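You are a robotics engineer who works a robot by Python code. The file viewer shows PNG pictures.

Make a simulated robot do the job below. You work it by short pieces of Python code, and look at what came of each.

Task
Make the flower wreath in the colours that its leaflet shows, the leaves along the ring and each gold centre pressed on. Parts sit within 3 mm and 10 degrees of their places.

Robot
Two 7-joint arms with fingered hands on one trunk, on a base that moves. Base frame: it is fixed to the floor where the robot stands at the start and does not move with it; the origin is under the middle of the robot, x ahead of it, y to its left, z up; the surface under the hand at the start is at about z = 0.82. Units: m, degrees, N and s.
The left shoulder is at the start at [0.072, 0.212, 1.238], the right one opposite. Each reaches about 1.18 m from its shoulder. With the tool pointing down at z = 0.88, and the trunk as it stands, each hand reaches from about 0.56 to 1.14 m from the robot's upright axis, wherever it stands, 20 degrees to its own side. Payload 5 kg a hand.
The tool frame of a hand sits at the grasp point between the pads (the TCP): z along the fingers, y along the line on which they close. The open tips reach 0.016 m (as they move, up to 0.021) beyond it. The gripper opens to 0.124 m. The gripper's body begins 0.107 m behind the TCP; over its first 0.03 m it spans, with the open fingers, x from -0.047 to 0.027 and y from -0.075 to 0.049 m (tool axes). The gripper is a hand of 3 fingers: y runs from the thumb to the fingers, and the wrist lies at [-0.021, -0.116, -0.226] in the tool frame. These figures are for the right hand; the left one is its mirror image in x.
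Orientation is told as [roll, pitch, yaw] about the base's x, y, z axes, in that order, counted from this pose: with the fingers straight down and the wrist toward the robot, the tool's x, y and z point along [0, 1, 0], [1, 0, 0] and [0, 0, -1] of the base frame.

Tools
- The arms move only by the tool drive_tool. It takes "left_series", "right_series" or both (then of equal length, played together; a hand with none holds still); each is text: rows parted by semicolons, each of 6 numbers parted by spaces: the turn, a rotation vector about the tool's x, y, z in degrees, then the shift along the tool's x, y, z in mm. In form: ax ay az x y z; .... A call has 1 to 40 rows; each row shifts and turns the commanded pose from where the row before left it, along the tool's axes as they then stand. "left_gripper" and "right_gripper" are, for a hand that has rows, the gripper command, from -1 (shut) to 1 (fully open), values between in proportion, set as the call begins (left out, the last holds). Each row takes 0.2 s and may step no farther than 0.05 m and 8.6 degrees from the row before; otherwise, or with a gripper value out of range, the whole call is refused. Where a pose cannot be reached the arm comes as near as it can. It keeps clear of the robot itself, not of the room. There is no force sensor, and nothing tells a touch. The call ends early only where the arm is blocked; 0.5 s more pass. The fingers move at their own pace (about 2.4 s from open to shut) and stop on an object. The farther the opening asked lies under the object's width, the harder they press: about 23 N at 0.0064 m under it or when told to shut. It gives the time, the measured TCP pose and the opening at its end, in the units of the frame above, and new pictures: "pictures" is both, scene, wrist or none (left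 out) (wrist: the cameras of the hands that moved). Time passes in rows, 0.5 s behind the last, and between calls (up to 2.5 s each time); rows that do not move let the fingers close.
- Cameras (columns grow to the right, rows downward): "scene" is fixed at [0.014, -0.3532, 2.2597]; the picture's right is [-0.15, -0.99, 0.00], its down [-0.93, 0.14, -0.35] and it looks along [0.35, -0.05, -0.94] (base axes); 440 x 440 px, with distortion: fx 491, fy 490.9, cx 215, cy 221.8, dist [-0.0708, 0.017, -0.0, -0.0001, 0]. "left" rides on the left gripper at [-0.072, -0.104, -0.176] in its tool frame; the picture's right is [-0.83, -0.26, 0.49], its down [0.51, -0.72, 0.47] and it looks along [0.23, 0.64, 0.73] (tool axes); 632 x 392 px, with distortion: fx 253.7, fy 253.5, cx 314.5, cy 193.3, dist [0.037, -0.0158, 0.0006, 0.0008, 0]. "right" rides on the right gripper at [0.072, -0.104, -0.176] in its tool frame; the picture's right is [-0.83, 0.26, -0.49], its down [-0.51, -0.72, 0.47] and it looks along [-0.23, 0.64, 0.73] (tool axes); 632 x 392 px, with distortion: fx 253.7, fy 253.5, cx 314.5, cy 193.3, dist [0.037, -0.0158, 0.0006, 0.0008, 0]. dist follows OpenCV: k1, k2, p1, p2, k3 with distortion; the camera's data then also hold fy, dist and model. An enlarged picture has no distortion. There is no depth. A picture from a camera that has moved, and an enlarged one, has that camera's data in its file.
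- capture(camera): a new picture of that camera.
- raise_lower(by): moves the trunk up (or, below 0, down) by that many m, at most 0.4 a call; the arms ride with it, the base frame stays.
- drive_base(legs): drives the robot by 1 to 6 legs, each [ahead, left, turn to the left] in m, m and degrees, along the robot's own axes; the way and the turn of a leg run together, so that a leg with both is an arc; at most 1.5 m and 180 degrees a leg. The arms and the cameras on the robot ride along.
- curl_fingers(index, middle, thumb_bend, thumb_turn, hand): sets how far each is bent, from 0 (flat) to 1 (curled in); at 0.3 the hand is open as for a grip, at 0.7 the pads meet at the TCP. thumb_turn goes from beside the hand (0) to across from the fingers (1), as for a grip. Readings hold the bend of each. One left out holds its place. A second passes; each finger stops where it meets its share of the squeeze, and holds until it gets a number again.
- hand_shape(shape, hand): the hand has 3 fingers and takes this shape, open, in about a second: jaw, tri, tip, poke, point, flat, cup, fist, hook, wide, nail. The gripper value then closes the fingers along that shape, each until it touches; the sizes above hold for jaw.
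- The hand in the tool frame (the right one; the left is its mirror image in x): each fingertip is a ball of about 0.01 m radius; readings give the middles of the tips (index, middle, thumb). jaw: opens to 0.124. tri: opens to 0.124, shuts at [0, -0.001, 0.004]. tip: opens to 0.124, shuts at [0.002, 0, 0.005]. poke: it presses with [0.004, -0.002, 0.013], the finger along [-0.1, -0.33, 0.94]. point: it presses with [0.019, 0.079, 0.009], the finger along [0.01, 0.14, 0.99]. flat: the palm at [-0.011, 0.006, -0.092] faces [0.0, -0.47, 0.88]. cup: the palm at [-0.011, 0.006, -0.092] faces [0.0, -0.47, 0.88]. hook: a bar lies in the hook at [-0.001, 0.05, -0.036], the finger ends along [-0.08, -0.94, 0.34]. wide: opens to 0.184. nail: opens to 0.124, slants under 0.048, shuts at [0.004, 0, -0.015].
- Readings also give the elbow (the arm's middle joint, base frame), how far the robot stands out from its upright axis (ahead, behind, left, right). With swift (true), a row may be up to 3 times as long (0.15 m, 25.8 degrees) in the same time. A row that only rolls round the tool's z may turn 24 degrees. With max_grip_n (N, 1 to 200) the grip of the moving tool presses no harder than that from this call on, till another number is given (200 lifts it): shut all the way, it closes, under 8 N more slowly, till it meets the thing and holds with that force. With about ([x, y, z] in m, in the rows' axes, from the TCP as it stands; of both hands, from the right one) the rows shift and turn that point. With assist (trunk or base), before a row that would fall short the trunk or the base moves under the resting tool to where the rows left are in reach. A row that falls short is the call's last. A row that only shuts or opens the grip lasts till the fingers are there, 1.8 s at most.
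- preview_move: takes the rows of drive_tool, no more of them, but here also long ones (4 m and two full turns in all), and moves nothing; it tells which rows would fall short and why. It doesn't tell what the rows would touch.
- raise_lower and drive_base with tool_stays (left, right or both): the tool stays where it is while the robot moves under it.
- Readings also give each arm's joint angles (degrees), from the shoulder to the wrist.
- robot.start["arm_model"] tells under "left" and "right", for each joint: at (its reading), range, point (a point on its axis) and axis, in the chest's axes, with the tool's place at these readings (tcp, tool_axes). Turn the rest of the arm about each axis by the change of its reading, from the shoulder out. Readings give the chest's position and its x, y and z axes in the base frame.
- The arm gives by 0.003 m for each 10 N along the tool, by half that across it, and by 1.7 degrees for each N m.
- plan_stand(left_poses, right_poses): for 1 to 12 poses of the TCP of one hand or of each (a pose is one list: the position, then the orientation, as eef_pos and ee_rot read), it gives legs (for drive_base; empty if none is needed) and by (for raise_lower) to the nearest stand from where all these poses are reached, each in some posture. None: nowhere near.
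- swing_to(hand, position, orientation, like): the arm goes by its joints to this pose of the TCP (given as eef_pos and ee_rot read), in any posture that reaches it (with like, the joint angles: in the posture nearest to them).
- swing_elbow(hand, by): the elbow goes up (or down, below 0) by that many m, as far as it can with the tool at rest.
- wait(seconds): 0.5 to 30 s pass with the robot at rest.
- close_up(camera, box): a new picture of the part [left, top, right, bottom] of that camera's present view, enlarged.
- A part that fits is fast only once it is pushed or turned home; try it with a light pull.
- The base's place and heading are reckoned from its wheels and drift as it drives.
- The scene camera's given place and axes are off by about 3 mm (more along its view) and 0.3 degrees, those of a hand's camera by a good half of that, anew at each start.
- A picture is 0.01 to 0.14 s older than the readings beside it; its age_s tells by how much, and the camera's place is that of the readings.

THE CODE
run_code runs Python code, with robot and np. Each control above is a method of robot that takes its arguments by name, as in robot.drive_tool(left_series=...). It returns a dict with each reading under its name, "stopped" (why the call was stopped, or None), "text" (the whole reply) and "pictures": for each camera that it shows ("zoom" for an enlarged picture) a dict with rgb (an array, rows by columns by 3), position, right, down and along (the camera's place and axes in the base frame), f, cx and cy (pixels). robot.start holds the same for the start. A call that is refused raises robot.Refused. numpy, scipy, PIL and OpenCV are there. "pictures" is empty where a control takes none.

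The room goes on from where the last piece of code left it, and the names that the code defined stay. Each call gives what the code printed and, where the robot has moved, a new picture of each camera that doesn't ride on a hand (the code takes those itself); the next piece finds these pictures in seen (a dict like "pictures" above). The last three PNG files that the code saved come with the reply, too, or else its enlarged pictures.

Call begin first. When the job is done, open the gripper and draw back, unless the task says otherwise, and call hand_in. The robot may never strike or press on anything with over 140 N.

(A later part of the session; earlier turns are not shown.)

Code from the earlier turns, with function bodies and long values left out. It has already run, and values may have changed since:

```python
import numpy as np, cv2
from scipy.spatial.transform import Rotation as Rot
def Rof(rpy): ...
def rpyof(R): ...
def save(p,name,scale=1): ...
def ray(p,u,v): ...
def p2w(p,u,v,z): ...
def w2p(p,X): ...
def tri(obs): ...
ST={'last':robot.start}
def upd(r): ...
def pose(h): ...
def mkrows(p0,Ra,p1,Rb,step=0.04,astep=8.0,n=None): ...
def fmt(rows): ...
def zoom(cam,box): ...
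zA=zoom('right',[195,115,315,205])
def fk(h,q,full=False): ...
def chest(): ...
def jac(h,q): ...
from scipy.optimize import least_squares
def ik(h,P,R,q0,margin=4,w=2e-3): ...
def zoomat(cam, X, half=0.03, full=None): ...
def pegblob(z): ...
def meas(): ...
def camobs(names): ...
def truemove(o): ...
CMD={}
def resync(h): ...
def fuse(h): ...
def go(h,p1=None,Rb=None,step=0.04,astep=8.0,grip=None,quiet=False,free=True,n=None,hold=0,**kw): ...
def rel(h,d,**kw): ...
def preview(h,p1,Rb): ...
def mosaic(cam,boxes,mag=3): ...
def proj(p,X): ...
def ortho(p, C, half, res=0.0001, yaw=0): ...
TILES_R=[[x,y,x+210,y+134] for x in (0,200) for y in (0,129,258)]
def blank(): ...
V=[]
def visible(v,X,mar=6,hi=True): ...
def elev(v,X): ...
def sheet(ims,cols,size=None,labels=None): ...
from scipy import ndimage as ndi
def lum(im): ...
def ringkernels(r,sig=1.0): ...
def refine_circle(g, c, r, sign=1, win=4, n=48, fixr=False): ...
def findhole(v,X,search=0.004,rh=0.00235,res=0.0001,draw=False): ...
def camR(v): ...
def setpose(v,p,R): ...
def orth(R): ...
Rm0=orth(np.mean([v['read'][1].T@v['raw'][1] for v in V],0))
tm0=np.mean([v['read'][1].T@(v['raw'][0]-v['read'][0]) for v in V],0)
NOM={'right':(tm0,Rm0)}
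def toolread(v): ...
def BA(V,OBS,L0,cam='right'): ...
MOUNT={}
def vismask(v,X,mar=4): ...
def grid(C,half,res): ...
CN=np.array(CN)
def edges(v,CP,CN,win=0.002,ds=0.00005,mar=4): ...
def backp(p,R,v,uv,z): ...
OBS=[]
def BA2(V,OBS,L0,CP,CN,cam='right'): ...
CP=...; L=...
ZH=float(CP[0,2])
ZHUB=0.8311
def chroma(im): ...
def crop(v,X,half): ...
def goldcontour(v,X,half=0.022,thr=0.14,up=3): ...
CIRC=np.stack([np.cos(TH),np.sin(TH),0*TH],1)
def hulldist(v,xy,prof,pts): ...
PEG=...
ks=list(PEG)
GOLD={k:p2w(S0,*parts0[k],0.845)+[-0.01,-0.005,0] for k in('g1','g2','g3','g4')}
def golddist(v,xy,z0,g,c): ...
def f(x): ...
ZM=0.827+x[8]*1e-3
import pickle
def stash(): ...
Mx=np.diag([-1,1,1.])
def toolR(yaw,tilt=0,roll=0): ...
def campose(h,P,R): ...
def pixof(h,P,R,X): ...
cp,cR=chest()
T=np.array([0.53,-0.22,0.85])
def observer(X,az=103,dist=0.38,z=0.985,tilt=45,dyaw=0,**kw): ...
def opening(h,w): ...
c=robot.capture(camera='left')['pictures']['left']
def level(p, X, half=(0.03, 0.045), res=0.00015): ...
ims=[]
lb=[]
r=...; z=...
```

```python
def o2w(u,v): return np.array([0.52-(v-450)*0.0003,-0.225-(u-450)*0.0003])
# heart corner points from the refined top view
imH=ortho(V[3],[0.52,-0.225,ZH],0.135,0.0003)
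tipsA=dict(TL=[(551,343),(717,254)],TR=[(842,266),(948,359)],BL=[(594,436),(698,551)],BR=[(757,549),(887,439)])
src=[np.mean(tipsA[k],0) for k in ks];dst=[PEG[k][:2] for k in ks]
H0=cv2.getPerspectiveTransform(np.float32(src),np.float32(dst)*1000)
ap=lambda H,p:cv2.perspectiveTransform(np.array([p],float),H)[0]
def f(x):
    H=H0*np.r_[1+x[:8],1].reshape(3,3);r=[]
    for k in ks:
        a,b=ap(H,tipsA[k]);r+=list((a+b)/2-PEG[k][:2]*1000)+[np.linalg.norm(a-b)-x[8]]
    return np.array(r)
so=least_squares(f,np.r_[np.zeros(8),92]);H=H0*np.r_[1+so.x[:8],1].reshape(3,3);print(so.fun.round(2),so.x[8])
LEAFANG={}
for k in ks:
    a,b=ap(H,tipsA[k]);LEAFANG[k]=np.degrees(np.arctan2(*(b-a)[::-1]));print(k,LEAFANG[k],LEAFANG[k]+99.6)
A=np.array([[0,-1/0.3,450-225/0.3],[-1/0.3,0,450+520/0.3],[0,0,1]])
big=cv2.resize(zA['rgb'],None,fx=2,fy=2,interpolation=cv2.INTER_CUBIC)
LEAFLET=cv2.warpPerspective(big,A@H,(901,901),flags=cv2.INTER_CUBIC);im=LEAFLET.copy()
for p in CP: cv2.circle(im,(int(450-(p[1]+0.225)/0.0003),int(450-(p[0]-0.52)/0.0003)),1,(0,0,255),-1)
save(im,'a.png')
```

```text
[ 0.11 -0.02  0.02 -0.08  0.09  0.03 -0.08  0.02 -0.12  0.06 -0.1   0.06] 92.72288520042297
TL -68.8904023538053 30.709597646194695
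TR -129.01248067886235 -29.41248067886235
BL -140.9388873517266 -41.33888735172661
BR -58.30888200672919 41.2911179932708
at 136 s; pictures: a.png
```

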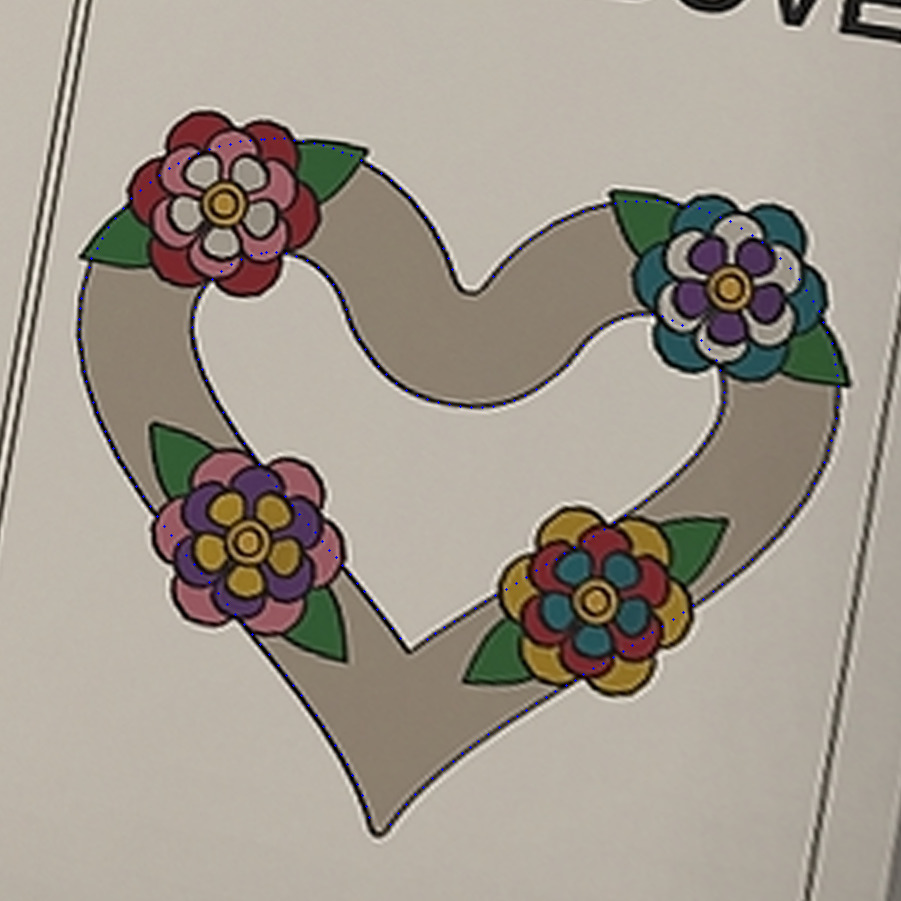

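```python
def egg(r0,rc,rt,W,al):
    ca=np.cos(np.radians(al));sc=(rc-r0)/ca;st=(rt-r0)/ca
    a=np.radians(np.arange(0,91,15));p=[(sc+(st-sc)*np.cos(t),W*np.sin(t)) for t in a]
    p+=[(sc*(1-u),W*(1-0.72*u**1.6)) for u in(0.25,0.5,0.75)]
    return np.array(p)
MOD={'L':dict(n=6,al=18.,z0=-0.3,th=1.,out=egg(6,19.5,29,10.5,18)),'M':dict(n=6,al=30.,z0=-0.3,th=1.,out=egg(6,16.5,23.5,8,30)),'S':dict(n=5,al=45.,z0=-0.3,th=1.,out=egg(6,12,17,5.9,45)),
 'l':dict(n=2,al=3.,z0=-0.5,th=1.,out=np.array([(40*(1-u),10*np.sin(np.pi*u*0.97)) for u in np.linspace(0,0.9,10)]))}
def modelpts(m,sub=3):
    o=m['out'];t=(np.arange((len(o)-1)*sub)+0.5)/sub;i=t.astype(int);fr=(t-i)[:,None]
    p=o[i]*(1-fr)+o[i+1]*fr;tg=o[i+1]-o[i];nn=np.stack([tg[:,1],-tg[:,0]],1);nn/=np.linalg.norm(nn,axis=1)[:,None]
    p=np.vstack([p[::-1]*[1,-1],p]);nn=np.vstack([nn[::-1]*[1,-1],nn])
    a=np.radians(m['al']);e1=np.array([np.cos(a),0,np.sin(a)]);e2=np.array([0,1.,0]);e3=np.cross(e1,e2)
    P=np.array([6,0,m['z0']])+p[:,:1]*e1+p[:,1:]*e2;N=nn[:,:1]*e1+nn[:,1:]*e2;T=np.cross(e3,N)
    Rs=Rot.from_euler('z',(np.arange(m['n'])*360/m['n'])[:,None],degrees=True).as_matrix()
    ro=lambda A:np.einsum('kij,nj->kni',Rs,A)
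    return ro(P)*1e-3,ro(P-m['th']*e3)*1e-3,ro(N),ro(T)
def Rz(a): return Rot.from_euler('z',a,degrees=True).as_matrix()
def silho(v,m,c,R):
    Pt,Pb,N,T=modelpts(m);ut=proj(v,Pt@R.T+c);ub=proj(v,Pb@R.T+c)
    tg=proj(v,(Pt+1e-4*T)@R.T+c)-ut;n=np.stack([tg[...,1],-tg[...,0]],-1);n/=np.linalg.norm(n,axis=-1)[...,None]
    no=proj(v,(Pt+1e-4*N)@R.T+c)-ut;n*=np.sign((n*no).sum(-1))[...,None]
    low=((ub-ut)*n).sum(-1)>0;u=np.where(low[...,None],ub,ut)
    ppm=v['f']/((c-v['position'])@v['along'])*1e-3
    o=np.floor(np.minimum(ut,ub).reshape(-1,2).min(0))-40;sz=(np.ceil(np.maximum(ut,ub).reshape(-1,2).max(0))-o+40).astype(int)
    mk=np.zeros((sz[1],sz[0]),np.uint8);root=proj(v,c)
    for k in range(m['n']):
        for uu in(ut,ub): cv2.fillPoly(mk,[np.round(np.vstack([uu[k],root])-o).astype(np.int32)],1)
    cv2.fillPoly(mk,[cv2.convexHull(np.round(proj(v,np.vstack([CIRC*.006,CIRC*.006-[0,0,.004]])@R.T+c)-o).astype(np.int32))],1)
    ok=np.ones(u.shape[:2],bool)
    for d in(0.7,1.4):
        q=np.round(u+n*max(d*ppm,2)-o).astype(int);ok&=mk[q[...,1],q[...,0]]==0
    return u.reshape(-1,2),n.reshape(-1,2),low.ravel(),ok.ravel(),ppm
def colmatch(col,ref):
    a=col/(col.sum(-1,keepdims=True)+1);b=ref/(ref.sum()+1)
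    if ref.min()/ref.max()>0.85: return (np.abs(a-b).sum(-1)<0.05)&(col[...,0]>=col[...,2]-2)&(col.mean(-1)>110)
    return np.abs(a-b).sum(-1)<0.45*np.abs(b-1/3).sum()
def f32(v):
    if 'f32' not in v: v['f32']=v['rgb'].astype(np.float32)
    return v['f32']
def samp(v,u):
    u=np.asarray(u,np.float32);u=u if u.ndim==3 else u[None]
    return cv2.remap(f32(v),np.ascontiguousarray(u[...,0]),np.ascontiguousarray(u[...,1]),cv2.INTER_CUBIC)
def hubcol(v,c,R): return np.median(samp(v,proj(v,(CIRC*0.0042)@R.T+c))[0],0)
def measure(v,m,c,R,win=1.0,ref=None):
    u,n,low,ok,ppm=silho(v,m,c,R);ref=hubcol(v,c,R) if ref is None else ref
    ex=max(0.6*ppm,2.5);s=np.arange(-win*ppm-ex,win*ppm+ex,0.25);t=np.stack([n[:,1],-n[:,0]],1)
    pr=sum(samp(v,u[:,None]+s[None,:,None]*n[:,None]+o*t[:,None]) for o in(-1,0,1))/3
    g=np.linalg.norm(ndi.gaussian_filter1d(pr,2.5,axis=1,order=1),axis=2);mm=int(ex*4)
    mt=colmatch(pr,ref);w=np.roll(mt,mm,1)&~np.roll(mt,-mm,1);g2=g*w;g2[:,:mm]=0;g2[:,-mm:]=0
    k=g2.argmax(1);j=np.arange(len(u));a,b,cc=g[j,k-1],g[j,k],g[j,np.minimum(k+1,len(s)-1)]
    good=ok&(g2.max(1)>1.2)&(b>=a)&(b>=cc)
    off=s[k]+0.125*(a-cc)/np.where(np.abs(a-2*b+cc)<1e-9,1,a-2*b+cc)
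    return dict(e=u+off[:,None]*n,n=n,low=low,ok=good,ppm=ppm,off=off/ppm)
def sres(v,MP,c,R,ms):
    P=np.where(ms['low'][:,None],MP[1].reshape(-1,3),MP[0].reshape(-1,3))[ms['ok']]
    return ((proj(v,P@R.T+c)-ms['e'][ms['ok']])*ms['n'][ms['ok']]).sum(1)
def findspin(v,m,c,R=np.eye(3)):
    best=[]
    for a in np.arange(0,360/m['n'],3.):
        ms=measure(v,m,c,R@Rz(a),1.5);best.append((np.sum(ms['ok']*np.exp(-ms['off']**2)),a))
    return max(best)[1]
SPIN={};PV={}
for k,X in L.items():
    vs=[i for i,v in enumerate(V) if any(o[0]==k and o[1]==i for o in OBS) and visible(v,X,12)];PV[k]=vs
    if vs: SPIN[k]=findspin(V[max(vs,key=lambda i:elev(V[i],X))],MOD[k[0]],X)
print(SPIN)
def fitmodel(ty,win):
    m=MOD[ty];kk=[k for k in SPIN if k[0]==ty];MS=[(k,i,measure(V[i],m,L[k],Rz(SPIN[k]),win)) for k in kk for i in PV[k]]
    o=m['out'];tg=np.gradient(o,axis=0);nn=np.stack([tg[:,1],-tg[:,0]],1);nn/=np.linalg.norm(nn,axis=1)[:,None];nn[0]=[1,0]
    def mk(x): return dict(n=m['n'],al=m['al']+x[0],z0=m['z0']+x[1],th=m['th']+x[2],out=o+x[3:3+len(o),None]*nn)
    def f(x):
        MP=modelpts(mk(x));return np.r_[np.concatenate([sres(V[i],MP,L[k],Rz(SPIN[k]+x[3+len(o)+kk.index(k)]),ms) for k,i,ms in MS]),x[1:3+len(o)]*0.5]
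    so=least_squares(f,np.zeros(3+len(o)+len(kk)),loss='cauchy',f_scale=0.5 if win<1 else 1.5);MOD[ty]=mk(so.x)
    for j,k in enumerate(kk): SPIN[k]+=so.x[3+len(o)+j]
    return np.median(np.abs(so.fun)),len(so.fun)
for ty in 'lLMS':
    for win in(2,1.5,1,0.6): e=fitmodel(ty,win)
    m=MOD[ty];print(ty,e,'al %.1f z0 %.2f th %.2f'%(m['al'],m['z0'],m['th']),'tip',modelpts(m)[0][0,26]*1000)
print(SPIN)
def overlay(v,m,c,R,half=0.04,size=312,ms=None,extra=()):
    im,o=crop(v,c,half);s=size/max(im.shape[:2]);im=cv2.resize(im,None,fx=s,fy=s,interpolation=cv2.INTER_CUBIC if s>1 else cv2.INTER_AREA)
    u,n,low,ok,_=silho(v,m,c,R);pt=lambda p:tuple(np.round(((p-o+0.5)*s-0.5)*16).astype(int))
    for p,g in zip(u[ok],(ms['ok'][ok] if ms else np.ones(ok.sum(),bool))): cv2.circle(im,pt(p),8,(0,0,255) if g else (0,0,0),-1,cv2.LINE_AA,4)
    for p in proj(v,(CIRC[::2]*.0025)@R.T+c): cv2.circle(im,pt(p),6,(0,255,255),-1,cv2.LINE_AA,4)
    for X in extra: cv2.circle(im,pt(proj(v,X)),24,(255,0,255),-1,cv2.LINE_AA,4)
    out=np.zeros((size,size,3),np.uint8);out[:im.shape[0],:im.shape[1]]=im[:size,:size];return out
ims=[]
for k in['leaf3','Lred','Mwhi','Swhi']:
    for i in PV[k][:2]: ims.append(overlay(V[i],MOD[k[0]],L[k],Rz(SPIN[k]),0.05 if k[0]=='l' else 0.035,ms=measure(V[i],MOD[k[0]],L[k],Rz(SPIN[k]),0.6)))
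save(sheet(ims,4),'a.png')
```

```text
{'Lred': np.float64(9.0), 'Ltea': np.float64(36.0), 'Lyel': np.float64(48.0), 'Mpin': np.float64(42.0), 'Mpur': np.float64(36.0), 'Mred': np.float64(9.0), 'Mwhi': np.float64(0.0), 'Spur': np.float64(54.0), 'Stea': np.float64(60.0), 'Swhi': np.float64(24.0), 'Syel': np.float64(12.0), 'leaf1': np.float64(150.0), 'leaf3': np.float64(108.0), 'leaf4': np.float64(171.0)}
l (np.float64(0.20118570673922942), 1609) al 4.3 z0 -0.22 th 0.35 tip [45.4186 -0.4933  2.7182]
L (np.float64(0.223878442113285), 2359) al 17.6 z0 0.12 th 0.26 tip [28.9174 -0.4311  7.3836]
M (np.float64(0.24505617975796468), 4874) al 25.6 z0 0.34 th 0.53 tip [22.8568 -0.2686  8.4109]
S (np.float64(0.23072184446009045), 3818) al 38.5 z0 0.49 th 0.35 tip [16.9288 -0.1665  9.1677]
{'Lred': np.float64(10.331354265480854), 'Ltea': np.float64(34.98681478966456), 'Lyel': np.float64(47.5838830800852), 'Mpin': np.float64(42.01418451729897), 'Mpur': np.float64(34.35733522670611), 'Mred': np.float64(8.094650785119569), 'Mwhi': np.float64(1.088099710452563), 'Spur': np.float64(52.759021088232565), 'Stea': np.float64(61.442257758951705), 'Swhi': np.float64(23.11403965383665), 'Syel': np.float64(11.454038497303051), 'leaf1': np.float64(150.47012260339648), 'leaf3': np.float64(108.24709216187514), 'leaf4': np.float64(171.69861848852528)}
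at 136 s; pictures: a.png
```

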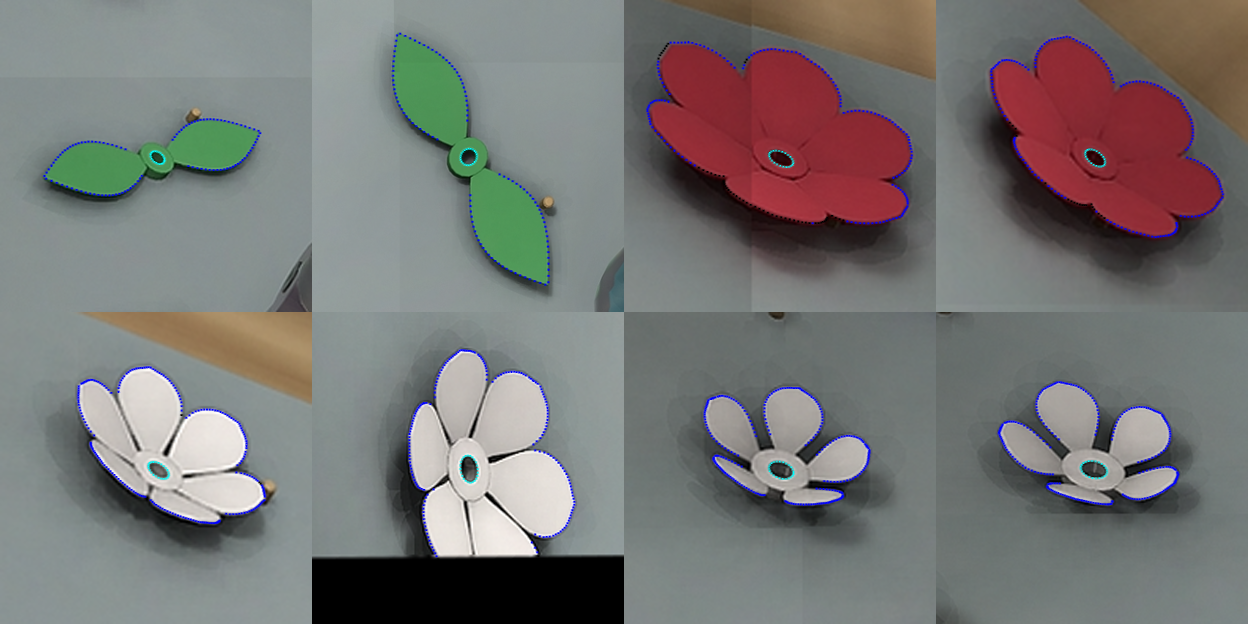

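```python
def holeobs(v,c,R,search=0.0015):
    # hole centre seen in the plane of the hub
    res=0.0001;N=int((search+0.006)/res);a=np.arange(-N,N+1)*res
    u=proj(v,c+a[None,:,None]*R[:,0]+a[:,None,None]*R[:,1]);im=samp(v,u)
    g=cv2.GaussianBlur(lum(im),(0,0),1.0);lg=np.log(np.maximum(g,0)+10)
    gx=cv2.Sobel(lg,cv2.CV_32F,1,0)/8;gy=cv2.Sobel(lg,cv2.CV_32F,0,1)/8;nn=np.hypot(gx,gy)+0.015
    kx,ky,kw=ringkernels(25,1.5);sc=cv2.filter2D(gx/nn,-1,kx)+cv2.filter2D(gy/nn,-1,ky)
    y,x=np.mgrid[-N:N+1,-N:N+1];sc[np.hypot(x,y)>search/res]=-1;j,i=np.unravel_index(sc.argmax(),sc.shape)
    cc,r,e,fr=refine_circle(g,(i,j),25.)
    X=c+(cc[0]-N)*res*R[:,0]+(cc[1]-N)*res*R[:,1]
    return dict(X=X,uv=proj(v,X),ok=sc.max()>0.3 and fr>0.5 and abs(r-25)<3,sc=sc.max(),r=r,fr=fr)
def fitpose(v,ty,c,R,wins=(2,1.2,0.6),search=0.003,sig=(5,10),flat=False):
    m=MOD[ty];MP=modelpts(m);c0,R0_=np.array(c,float),R.copy();x=np.zeros(6)
    h=holeobs(v,c0,R,search)
    if h['ok']: c0=h['X']
    ps=lambda x:(c0+x[:3]*1e-3,Rot.from_rotvec(np.radians(x[3:])).as_matrix()@R0_)
    pri=np.array([sig[0]]*3+[sig[1]]*3,float)
    if flat: pri[2:5]=1e-3;pri[5]=20
    for win in wins:
        c,R=ps(x);ms=measure(v,m,c,R,win);h=holeobs(v,c,R,0.001+win*0.0005);fs=0.6*win*ms['ppm']/3
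        def f(x):
            c,R=ps(x);e=sres(v,MP,c,R,ms)/max(fs,0.3);e=e/(1+e*e)**0.35
            return np.r_[e*0.6,(proj(v,c)-h['uv'])/0.25*h['ok'],x/pri]
        so=least_squares(f,x);x=so.x
    c,R=ps(x);cov=np.linalg.inv(so.jac.T@so.jac)
    return dict(c=c,R=R,ms=ms,n=int(ms['ok'].sum()),err=np.median(np.abs(sres(v,MP,c,R,ms))) if ms['ok'].any() else 9,hole=h['ok'],herr=np.linalg.norm(proj(v,c)-h['uv']),sd=np.sqrt(np.diag(cov)),tilt=np.degrees(np.arccos(R[2,2])),spin=np.degrees(np.arctan2(R[1,0],R[0,0])))
for k in SPIN:
    i=max(PV[k],key=lambda i:elev(V[i],L[k]));o=fitpose(V[i],k[0],L[k]+[0.001,0,0.001],Rz(SPIN[k]+2))
    print(k,np.round((o['c']-L[k])*1000,2),'tilt %.1f'%o['tilt'],o['n'],'%.2f'%o['err'],o['hole'],o['sd'].round(2))
# pins
cands=[]
for i,v in enumerate(V):
    im=v['rgb'];ch=chroma(im);n,lab,st,ce=cv2.connectedComponentsWithStats(((ch>0.06)&(im[...,1]>0.62*im[...,0])).astype(np.uint8))
    for j in range(1,n):
        if 25<st[j,4]<400 and max(st[j,2:4])<30:
            X=p2w(v,*ce[j],ZM+0.003)
            if visible(v,X,4) and elev(v,X)>25: cands.append(X)
cands=np.array(cands);PINS=[];used=np.zeros(len(cands),bool)
for j in range(len(cands)):
    if used[j]: continue
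    m=np.linalg.norm(cands-cands[j],axis=1)<0.004;used|=m
    if m.sum()>=2: PINS.append(np.median(cands[m],0));print(PINS[-1][:2],m.sum(),min((round(np.linalg.norm(PINS[-1][:2]-L[k][:2]),3),k) for k in L))
```

```text
Lred [-0.07  0.    0.13] tilt 0.2 205 0.18 True [0.1  0.05 0.24 0.27 0.26 0.09]
Ltea [-0.1   0.09  0.61] tilt 0.4 218 0.19 True [0.07 0.04 0.22 0.36 0.34 0.08]
Lyel [ 1.02  0.24 -1.43] tilt 0.6 190 0.18 True [0.25 0.05 0.36 0.2  0.2  0.12]
Mpin [ 0.01 -0.02 -0.74] tilt 0.8 150 0.19 True [0.04 0.05 0.29 0.61 0.49 0.1 ]
Mpur [ 0.28  0.11 -0.25] tilt 0.3 241 0.13 True [0.21 0.08 0.33 0.21 0.2  0.12]
Mred [ 0.15 -0.02 -0.06] tilt 1.4 237 0.34 True [0.08 0.06 0.25 0.33 0.35 0.09]
Mwhi [-0.12 -0.03  0.06] tilt 0.3 240 0.07 True [0.18 0.09 0.28 0.18 0.17 0.1 ]
Spur [-0.03 -0.21  0.66] tilt 0.3 254 0.23 True [0.03 0.1  0.28 0.33 0.32 0.1 ]
Stea [0.16 1.22 1.2 ] tilt 0.1 220 0.17 True [0.09 0.53 0.5  0.22 0.23 0.22]
Swhi [ 0.08 -0.13 -0.53] tilt 0.4 270 0.11 True [0.07 0.1  0.3  0.32 0.3  0.1 ]
Syel [ 1.27  0.07 -3.5 ] tilt 1.7 264 0.29 True [0.17 0.06 0.43 0.42 0.37 0.13]
leaf1 [-0.19  0.04  0.38] tilt 0.4 102 0.10 True [0.49 0.14 0.78 0.39 0.56 0.2 ]
leaf3 [ 0.11  0.08 -0.24] tilt 2.4 107 0.18 True [0.12 0.08 0.43 0.83 1.01 0.23]
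leaf4 [-0.25  0.1   0.3 ] tilt 1.5 108 0.08 True [0.53 0.11 0.71 0.71 0.28 0.06]
[ 0.64   -0.0261] 6 (np.float64(0.08), 'Syel')
[ 0.7179 -0.1026] 7 (np.float64(0.049), 'Syel')
[ 0.7842 -0.1905] 7 (np.float64(0.015), 'leaf1')
[ 0.7055 -0.1773] 7 (np.float64(0.04), 'Mred')
[ 0.6188 -0.1748] 4 (np.float64(0.064), 'Mred')
[ 0.5976 -0.3011] 4 (np.float64(0.062), 'leaf3')
[ 0.569  -0.4486] 3 (np.float64(0.039), 'Stea')
[ 0.7307 -0.0279] 4 (np.float64(0.03), 'Syel')
[ 0.7597 -0.3404] 4 (np.float64(0.03), 'Mwhi')
[ 0.7467 -0.4145] 5 (np.float64(0.039), 'leaf2')
[ 0.6808 -0.3268] 6 (np.float64(0.03), 'leaf3')
[0.7677 0.0401] 2 (np.float64(0.082), 'Lyel')
[ 0.5667 -0.108 ] 3 (np.float64(0.109), 'Lred')
[ 0.6678 -0.4017] 3 (np.float64(0.052), 'leaf4')
[ 0.6607 -0.21  ] 2 (np.float64(0.016), 'Mred')
[ 0.6838 -0.2204] 3 (np.float64(0.019), 'Mred')
[0.5894 0.2511] 2 (np.float64(0.25), 'Spur')
[0.5952 0.2486] 2 (np.float64(0.25), 'Lred')
[ 0.4738 -0.0381] 2 (np.float64(0.007), 'Mpin')
[ 0.6556 -0.4765] 2 (np.float64(0.077), 'Stea')
at 136 s; pictures: none, as the robot has not moved
```

```python
PINS=np.array([p for p in PINS if p[1]<0.03 and min(np.linalg.norm(p[:2]-L[k][:2]) for k in('Mred','Mpin'))>0.025])
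def boxaround(h,Xs,pad=8,minw=105):
    c,Rc=campose(h,CMD[h]['p'],CMD[h]['R']);x=(np.atleast_2d(Xs)-c)@Rc
    u=x[:,:2]/x[:,2:];r2=(u**2).sum(1,keepdims=True);u=u*(1+0.037*r2-0.0158*r2**2)*253.6+[314.5,193.3]
    lo=np.maximum(u.min(0)-pad,0);hi=np.minimum(u.max(0)+pad,[632,392]);m=(lo+hi)/2
    w=min(max(hi[0]-lo[0],(hi[1]-lo[1])*632/392,minw),632);hh=w*392/632
    m=np.clip(m,[w/2,hh/2],[632-w/2,392-hh/2]);return [m[0]-w/2,m[1]-hh/2,m[0]+w/2,m[1]+hh/2]
def view(h,boxes,mag=6):
    v=mosaic(h,boxes,mag);v['raw']=(v['position'].copy(),orth(camR(v)))
    p,R=toolread(v);c=CMD[h]
    if np.linalg.norm(p-c['p'])<0.004:
        p=0.4*p+0.6*c['p'];R=orth(0.5*R+0.5*c['R'])
    v['tool0']=(p,R);setpose(v,*campose(h,p,R));return v
def tool(v):
    t,Rm=MOUNT[v['cam']];R=camR(v)@Rm.T;return v['position']-R@t,R
def localize(v,wins=(0.004,0.0015,0.0008),quiet=False,excl=None):
    p0,Ra=v['tool0'];x=np.zeros(6);h=v['cam'];sg=np.array([1,1,1,.2,.2,.2])*(1 if h=='right' else 2)
    cp_=lambda x:campose(h,p0+x[:3]*1e-3,Rot.from_rotvec(np.radians(x[3:])).as_matrix()@Ra)
    for win in wins:
        ok,uv,off=edges(v,CP,CN,win)
        if excl is not None: ok&=~excl(v)
        if ok.sum()<12: print('localize: too few',ok.sum());return None
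        T=np.cross(CN,[0,0,1.]);tg=proj(v,CP+1e-4*T)-proj(v,CP);n=np.stack([tg[:,1],-tg[:,0]],1);n/=np.linalg.norm(n,axis=1)[:,None]
        sc=v['mag']*0.1*(1 if win<0.001 else 2 if win<0.002 else 5)
        def f(x):
            c,Rc=cp_(x);q=(CP[ok]-c)@Rc;e=((q[:,:2]/q[:,2:]*v['f']+[v['cx'],v['cy']]-uv[ok])*n[ok]).sum(1)/sc
            return np.r_[e/(1+e*e)**0.35,x/sg]
        so=least_squares(f,x);x=so.x;setpose(v,*cp_(x))
    v['loc']=dict(n=int(ok.sum()),x=x,res=np.median(np.abs(so.fun[:-6]))*sc/v['mag'],ok=ok)
    if not quiet: print('loc',h,ok.sum(),'shift',x.round(2),'res %.3f px'%v['loc']['res'])
    return v['loc']
def tips(v,r=None):
    r=r or ST['last'];p,R=tool(v) if v['cam']=='right' else None;return np.array(r['right_fingertips'])@R.T+p
def drawballs(v,B,im,o,s,rad=0.01):
    for b in B:
        d=b-v['position'];d/=np.linalg.norm(d);a=np.cross(d,[0,0,1.]);a/=np.linalg.norm(a);bb=np.cross(d,a)
        for p in proj(v,b+rad*(CIRC[:,:1]*a+CIRC[:,1:2]*bb)): cv2.circle(im,tuple(np.round(((p-o+0.5)*s-0.5)*16).astype(int)),10,(255,255,0),-1,cv2.LINE_AA,4)
def show(v,X,half,size,B=()):
    im,o=crop(v,X,half);s=size/max(im.shape[:2]);im=cv2.resize(im,None,fx=s,fy=s,interpolation=cv2.INTER_CUBIC if s>1 else cv2.INTER_AREA);drawballs(v,B,im,o,s)
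    out=np.zeros((size,size,3),np.uint8);out[:im.shape[0],:im.shape[1]]=im[:size,:size];return out
HEARTBOX_R=[[60,100,330,268],[60,224,330,392]]
P=CMD['right']['p']
vr=view('right',HEARTBOX_R+[boxaround('right',P)]);localize(vr)
vl=view('left',[boxaround('left',CP),boxaround('left',P)]);localize(vl)
B=tips(vr)[[0,2]];print(B,tool(vr)[0])
save(np.hstack([show(vr,P,0.035,600,B),show(vl,P,0.04,600,B)]),'a.png')
```

```text
loc right 205 shift [-0.4  -0.05  0.54 -0.05 -0.08  0.12] res 0.029 px
loc left 257 shift [-1.49 -1.91 -2.73  0.02  0.31  0.02] res 0.019 px
[[ 0.5456 -0.2466  0.8865]
 [ 0.5108 -0.2493  0.8873]] [ 0.529  -0.2497  0.8918]
at 136 s; pictures: a.png
```

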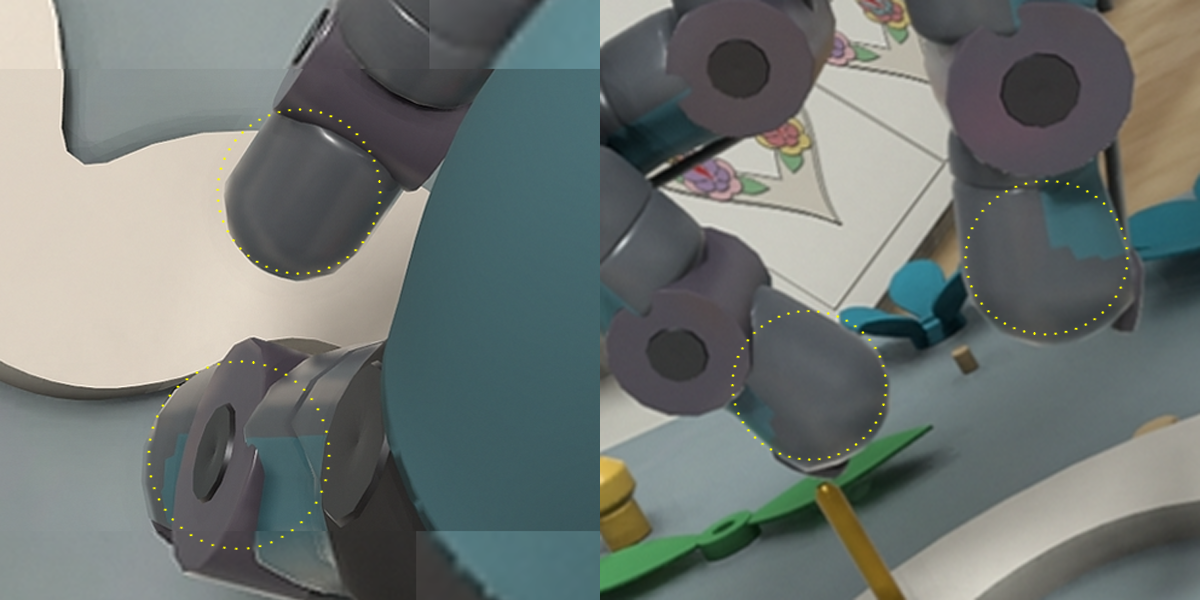

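```python
def wrap(a,per=360): return (a+per/2)%per-per/2
def dirv(a): return np.array([np.cos(np.radians(a)),np.sin(np.radians(a)),0])
RAD=dict(L=0.029,M=0.023,S=0.017);HT=dict(L=0.0115,M=0.0125,S=0.0133)
DONE=set()
def obstacles(skip=()):
    ob=[(p[:2],0.0015,ZM+0.0065,'pin') for p in PINS]
    for k,X in L.items():
        if k in DONE or k in skip: continue
        if k[0]=='l': ob+=[(X[:2]+dirv(SPIN.get(k,57))[:2]*s,0.01,ZM+0.006,k) for s in(-.036,-.025,-.012,0,.012,.025,.036)]
        else: ob.append((X[:2],RAD[k[0]],ZM+HT[k[0]],k))
    ob+=[(X[:2],0.007,ZM+0.02,k) for k,X in GOLD.items() if k not in DONE and k not in skip]
    ob+=[(X[:2],0.002,ZH+0.023,'peg'+k) for k,X in PEG.items() if 'peg'+k not in skip]
    return ob
def handballs(shape,w):
    y=w/2+0.0105
    if shape=='nail': return [((0.004,y,-0.015),0.0115),((0.003,-y,-0.015),0.012),((0.004,y+0.012,-0.018),0.012),((0.003,-y-0.014,-0.018),0.012),((0.004,y+0.023,-0.021),0.014),((0.003,-y-0.027,-0.021),0.014),((0.004,y+0.04,-0.045),0.014)]
    return [((0.001,y,0.005),0.0105),((0,-y,0.0045),0.012),((0,y+0.012,-0.016),0.014),((0,-y-0.012,-0.02),0.014)]
def clearance(P,R,shape,w,skip=()):
    out=[]
    for c,r,zt,nm in obstacles(skip):
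        d=min(np.hypot(max(np.linalg.norm((P+R@b)[:2]-c)-r,0),max((P+R@b)[2]-zt,0))-rb for b,rb in handballs(shape,w))
        out.append((round(float(d)*1000,1),nm))
    return sorted(out)[:3]
def leafgrip(X,psi,z,s=0.025):
    R=Rof([0,0,psi]);P=np.array(X)-R@[s+0.0037,-0.0006,0];P[2]=z;return P,R
for k in('leaf1','leaf3','leaf4','leaf2'):
    psi=wrap(SPIN.get(k,57)-90,180);P,R=leafgrip(L[k],psi,0.8252);print(k,psi,P,clearance(P,R,'nail',0.032,[k]))
rel('right',[0,0,30]);upd(robot.hand_shape(shape='nail',hand='right'))
psi=wrap(SPIN['leaf1']-90,180);P,R=leafgrip(L['leaf1'],psi,0.8252)
go('right',P+[0,0,0.07],R,grip=opening('right',0.032))
observer(P,az=135,dist=0.42)
r=go('right',P+[0,0,0.018],R,step=0.015);print(r['right_fingertips'])
def zbox(h,X,half):
    X=np.array(X);return boxaround(h,[X+half*np.array(d) for d in[(1,0,0),(-1,0,0),(0,1,0),(0,-1,0)]],pad=3)
vr=view('right',[zbox('right',L['leaf1'],0.048)]);vl=view('left',[boxaround('left',P)])
o=fitpose(vr,'l',L['leaf1'],Rz(SPIN['leaf1']),flat=True);print(o['c'],o['spin'],o['n'],o['err'],o['hole'])
save(np.hstack([overlay(vr,MOD['l'],o['c'],o['R'],0.06,600,o['ms']),level(vl,P+[0,0,0.015],(0.045,0.05),0.00015)[:600]]),'a.png')
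```

```text
leaf1 60.470122603396476 [ 0.7994 -0.2154  0.8252] [(12.7, 'pin'), (15.6, 'Mwhi'), (29.3, 'Mpur')]
leaf3 18.247092161875145 [ 0.6692 -0.3331  0.8252] [(2.3, 'pin'), (5.9, 'Mwhi'), (36.1, 'pin')]
leaf4 81.69861848852528 [ 0.6442 -0.4103  0.8252] [(-8.5, 'g4'), (10.9, 'leaf3'), (13.5, 'pin')]
leaf2 -33.0 [ 0.7359 -0.4774  0.8252] [(26.5, 'g4'), (31.3, 'leaf4'), (34.3, 'pin')]
right at [ 0.5304 -0.2482  0.9227] [ 0.1 -0.1  0.1] err [0.4 1.5 2.3] open 0.0121 q [ 116   65 -101  125   47  -64   71]
right at [ 0.8011 -0.2171  0.896 ] [ 0.2 -0.2 60.2] err [ 1.7 -1.7  0.8] open 0.0317 q [109  35 -89  56 114 -56 -49]
left at [ 0.6922 -0.0075  0.9338] [ -0.1 -44.7 -45. ] err [-1.5  0.3 -0.2] open 0.0 q [ 52  14 -17 100  57 -43 -30]
elbow [0.1578, 0.3172, 0.8284]
right at [ 0.8005 -0.2157  0.8433] [ 0.2 -0.1 60.1] err [ 1.1 -0.3  0.1] open 0.0327 q [105  34 -89  54 114 -53 -52]
[[0.0047, 0.0259, -0.015], [-0.0129, -0.0042, -0.0565], [0.0026, -0.0262, -0.0175]]
[ 0.7741 -0.2016  0.8311] 152.3961142513468 1 0.002258282660715649 False
at 143 s; pictures: scene, a.png
```

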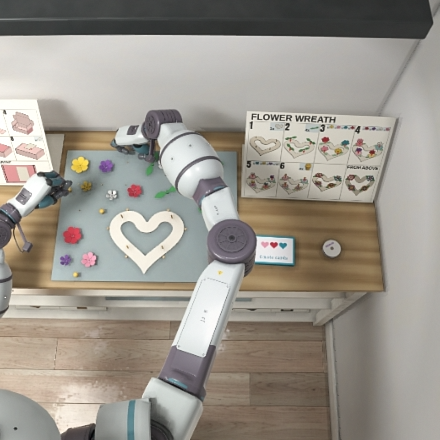

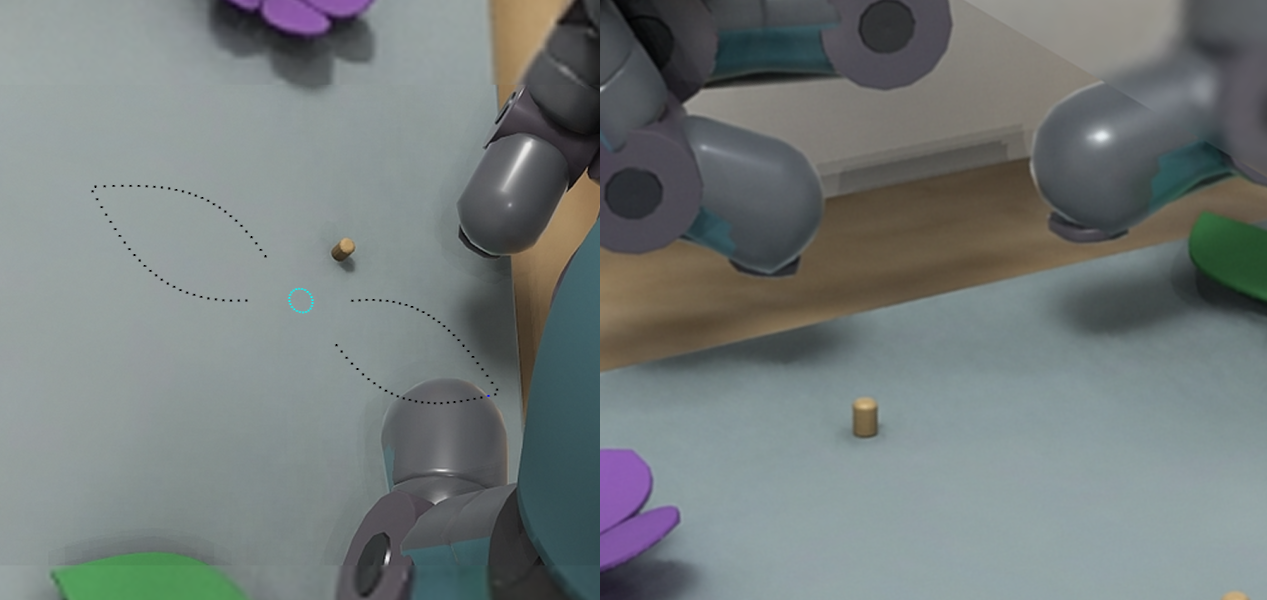

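```python
c=robot.capture(camera='right')['pictures']['right']; save(c,'a.png',1.5)
c=robot.capture(camera='left')['pictures']['left']; save(c,'b.png',1.5)
z=zoom('scene',[95,120,225,220]);save(z,'c.png',2)
```

```text
at 143 s; pictures: a.png, b.png, c.png
```

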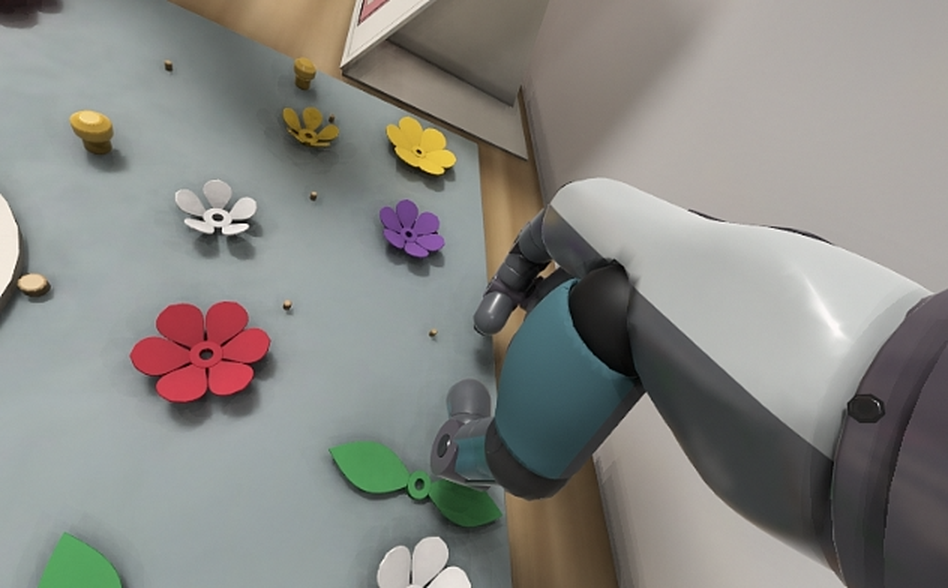

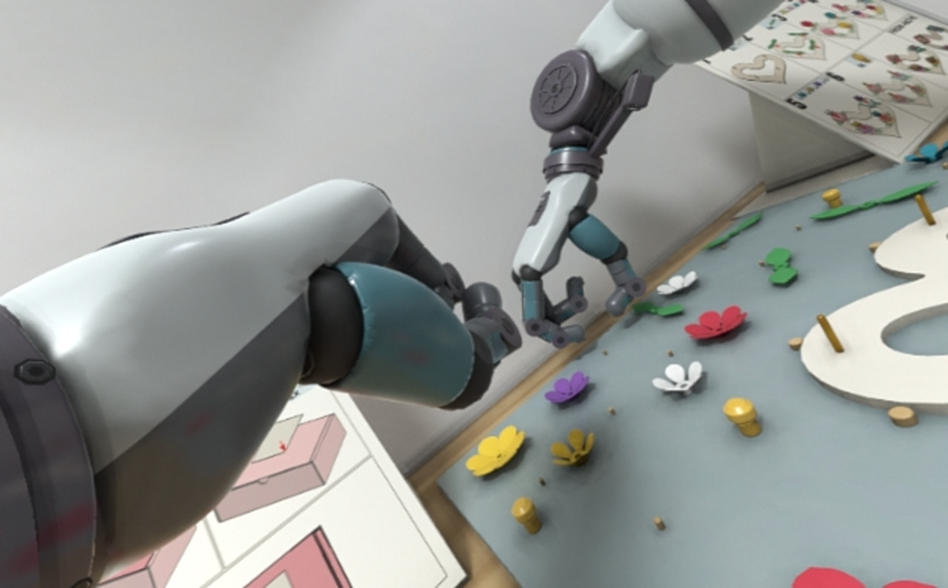

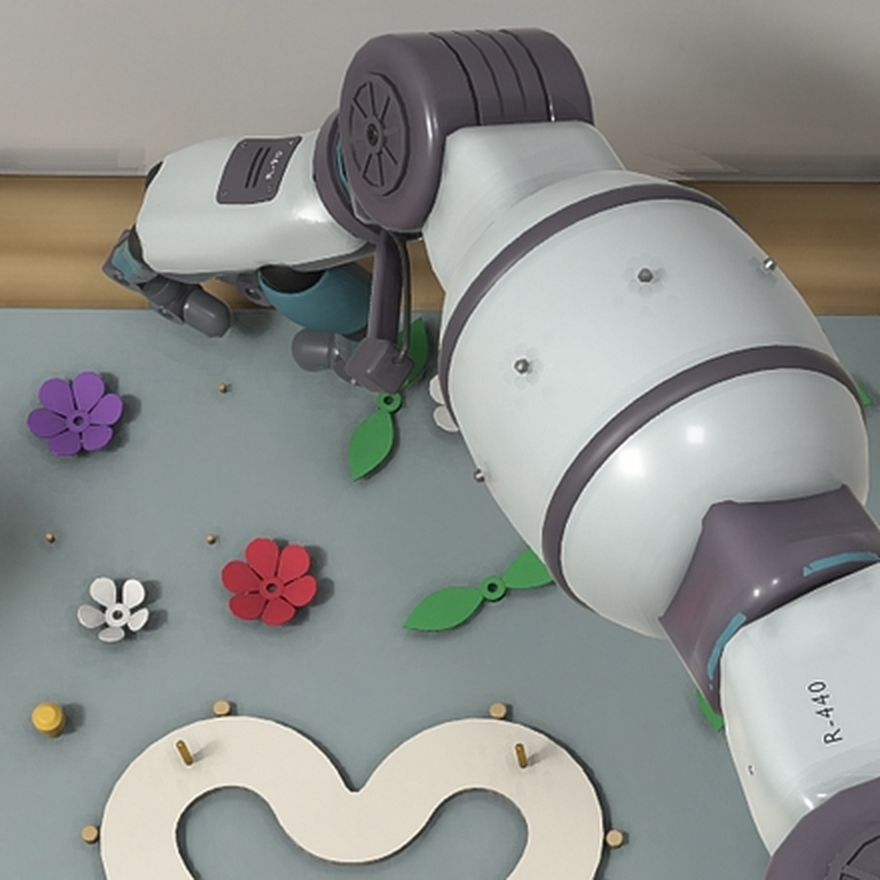

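```python
import glob,os
fs=sorted(glob.glob('*scene*.png'));print(fs[-8:])
go('right',[0.76,-0.27,0.90],Rof([0,0,20]))
vr=view('right',TILES_R,mag=3);localize(vr)
for k,X in L.items():
    if visible(vr,X) and elev(vr,X)>25:
        o=findhole(vr,X,0.004,rh=0.0025);print(k,np.round((o['X']-X)*1000,1),'%.2f'%o['sc'])
save(ortho(vr,[0.72,-0.19,ZHUB],(0.12,0.18),0.0003),'a.png')
```

```text
[]
right at [ 0.7597 -0.2713  0.9004] [ 0.2 -0.1 20. ] err [-0.3 -1.3  0.4] open 0.0327 q [ 120   47 -107   82   81  -39   22]
loc right 23 shift [-1.05 -0.25  0.31  0.01  0.08  0.03] res 0.026 px
Lyel [-0.4 -0.1  0. ] 0.89
Mpur [-0.3  0.1  0. ] 0.88
Mred [0.  0.1 0. ] 0.87
Swhi [0.  0.2 0. ] 0.87
Syel [-0.2  0.   0. ] 0.87
leaf1 [-3.2 -1.2  0. ] 0.03
at 145 s; pictures: scene, a.png
```

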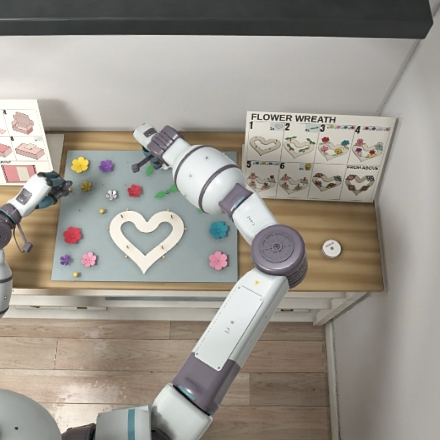

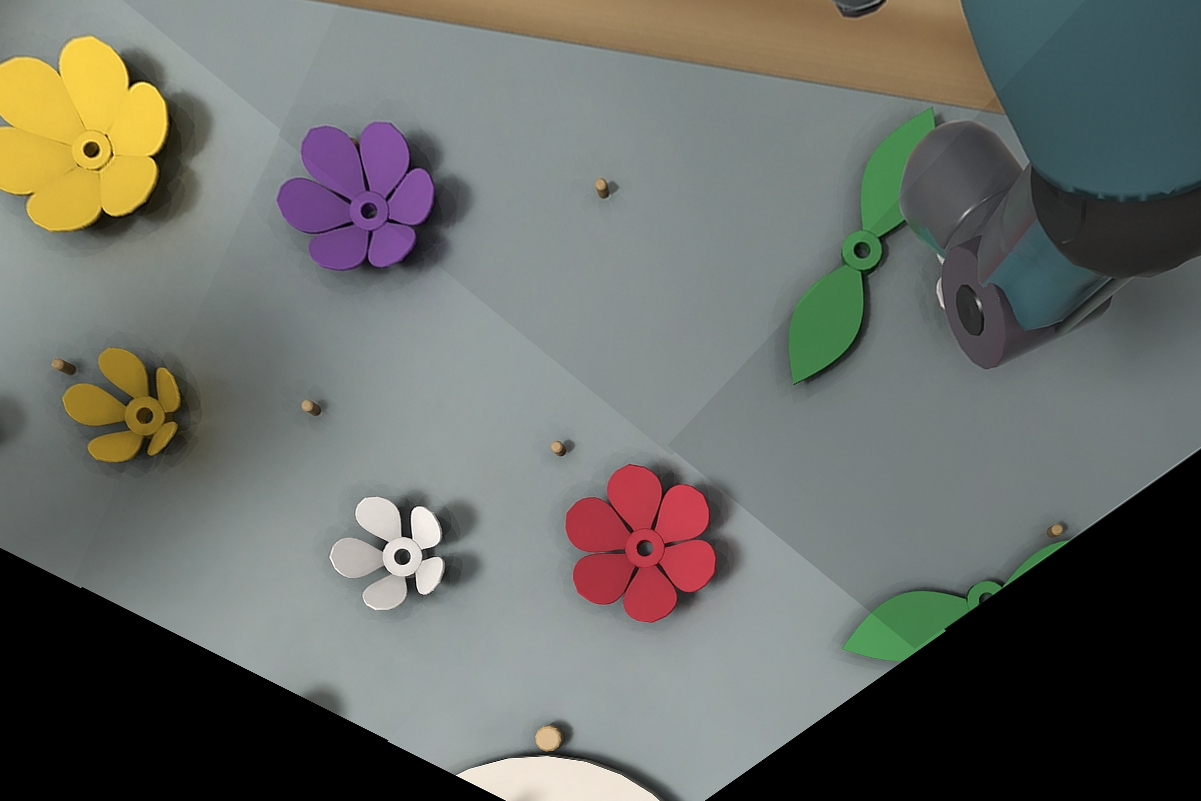

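```python
def locate(k,v,search=0.004,spin=None):
    o=findhole(v,np.r_[L[k][:2],ZHUB],search,rh=0.0025);X=o['X']
    if o['sc']<0.35: print('NO HOLE',k,o['sc']);return None
    a=findspin(v,MOD[k[0]],X) if spin is None else spin
    o=fitpose(v,k[0],X,Rz(a),flat=True);print(k,'moved',np.round((o['c']-L[k])*1000,1),'spin %.1f'%o['spin'],'n',o['n'],'err %.2f'%o['err'])
    L[k]=o['c'];SPIN[k]=o['spin'];return o
L['leaf1']=np.array([0.72+(400-250)*0.0003,-0.19-(862-600)*0.0003,ZHUB]);locate('leaf1',vr)
PINS=np.vstack([PINS,[0.795,-0.1175,0.83]])
go('left',[0.50,0.10,0.98],toolR(-77,45))
go('right',[0.72,-0.46,0.93],Rof([0,0,-35]))
v1=view('right',TILES_R,mag=3);localize(v1);locate('leaf2',v1,0.008)
go('right',[0.46,-0.46,0.90],Rof([0,0,20]))
v2=view('right',TILES_R,mag=3);localize(v2);locate('Lpin',v2,0.008)
save(np.vstack([ortho(v1,[0.72,-0.39,ZHUB],(0.08,0.15),0.0003),ortho(v2,[0.45,-0.39,ZHUB],(0.1,0.15),0.0003)]),'a.png')
for k in('leaf1','leaf2','leaf3','leaf4'):
    for flip in(0,180):
        psi=wrap(wrap(SPIN[k]-90,180)+flip)
        for s in(0.025,-0.025):
            P,R=leafgrip(L[k],psi,0.8252,s);print(k,'psi %.0f'%psi,s,P[:2],clearance(P,R,'nail',0.029,[k]),clearance(P,R,'nail',0.015,[k])[0])
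```

```text
leaf1 moved [0.2 0.2 0. ] spin 153.5 n 88 err 0.15
left at [0.5035 0.1003 0.9787] [  0.3 -44.8 -76.7] err [ 3.5  0.3 -1.3] open 0.0 q [ 44  31  -8 112 102 -66 -51]
right at [ 0.7219 -0.4606  0.9316] [  0.1   0.4 -35.2] err [ 1.9 -0.6  1.6] open 0.0327 q [ 124   57 -110   87   58  -64   78]
localize: too few 0
leaf2 moved [-0.3 -5.2  0.3] spin 57.0 n 104 err 0.12
right at [ 0.4578 -0.4601  0.9008] [ 0.4 -0.1 19.9] err [-2.2 -0.1  0.8] open 0.0327 q [ 125   91 -111  118   76  -41   12]
loc right 312 shift [-1.43 -0.4   0.09  0.21 -0.03 -0.02] res 0.027 px
Lpin moved [ 0.  -1.5  0.3] spin 52.9 n 208 err 0.15
leaf1 psi 63 0.025 [ 0.7911 -0.2807] [(-11.4, 'Mwhi'), (4.8, 'pin'), (37.8, 'pin')] (-8.4, 'Mwhi')
leaf1 psi 63 -0.025 [ 0.7464 -0.2584] [(1.1, 'Mwhi'), (17.7, 'pin'), (32.2, 'pin')] (0.2, 'Mwhi')
leaf1 psi -117 0.025 [ 0.7392 -0.2562] [(1.1, 'Mwhi'), (15.3, 'pin'), (34.3, 'pin')] (0.4, 'Mwhi')
leaf1 psi -117 -0.025 [ 0.784  -0.2785] [(-10.9, 'Mwhi'), (7.0, 'pin'), (36.0, 'pin')] (-8.4, 'Mwhi')
leaf2 psi -33 0.025 [ 0.7356 -0.4826] [(28.1, 'g4'), (31.6, 'pin'), (35.8, 'leaf4')] (34.6, 'g4')
leaf2 psi -33 -0.025 [ 0.7628 -0.4407] [(-0.8, 'pin'), (39.7, 'pin'), (46.9, 'leaf4')] (1.5, 'pin')
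leaf2 psi 147 0.025 [ 0.7658 -0.4338] [(-0.9, 'pin'), (40.1, 'pin'), (47.2, 'leaf4')] (1.0, 'pin')
leaf2 psi 147 -0.025 [ 0.7386 -0.4758] [(23.6, 'g4'), (33.1, 'pin'), (36.3, 'leaf4')] (28.5, 'g4')
leaf3 psi 18 0.025 [ 0.6692 -0.3331] [(1.0, 'pin'), (7.3, 'Mwhi'), (36.2, 'pin')] (-3.9, 'pin')
leaf3 psi 18 -0.025 [ 0.6536 -0.2856] [(-0.6, 'pin'), (16.8, 'leaf1'), (20.4, 'pegTR')] (3.1, 'pin')
leaf3 psi -162 0.025 [ 0.6501 -0.2789] [(0.6, 'pin'), (10.6, 'pegTR'), (14.3, 'leaf1')] (5.1, 'pin')
leaf3 psi -162 -0.025 [ 0.6658 -0.3264] [(-0.4, 'pin'), (4.8, 'Mwhi'), (36.3, 'pin')] (-4.8, 'pin')
leaf4 psi 82 0.025 [ 0.6442 -0.4103] [(-8.0, 'g4'), (11.9, 'leaf3'), (14.0, 'pin')] (-10.2, 'g4')
leaf4 psi 82 -0.025 [ 0.5948 -0.4031] [(2.8, 'Stea'), (5.3, 'pin'), (29.4, 'pegTR')] (5.4, 'pin')
leaf4 psi -98 0.025 [ 0.5873 -0.4032] [(4.8, 'pin'), (5.5, 'Stea'), (35.7, 'Ltea')] (5.8, 'pin')
leaf4 psi -98 -0.025 [ 0.6367 -0.4104] [(-8.1, 'g4'), (10.3, 'leaf3'), (15.0, 'leaf3')] (-9.8, 'g4')
at 151 s; pictures: scene, a.png
```

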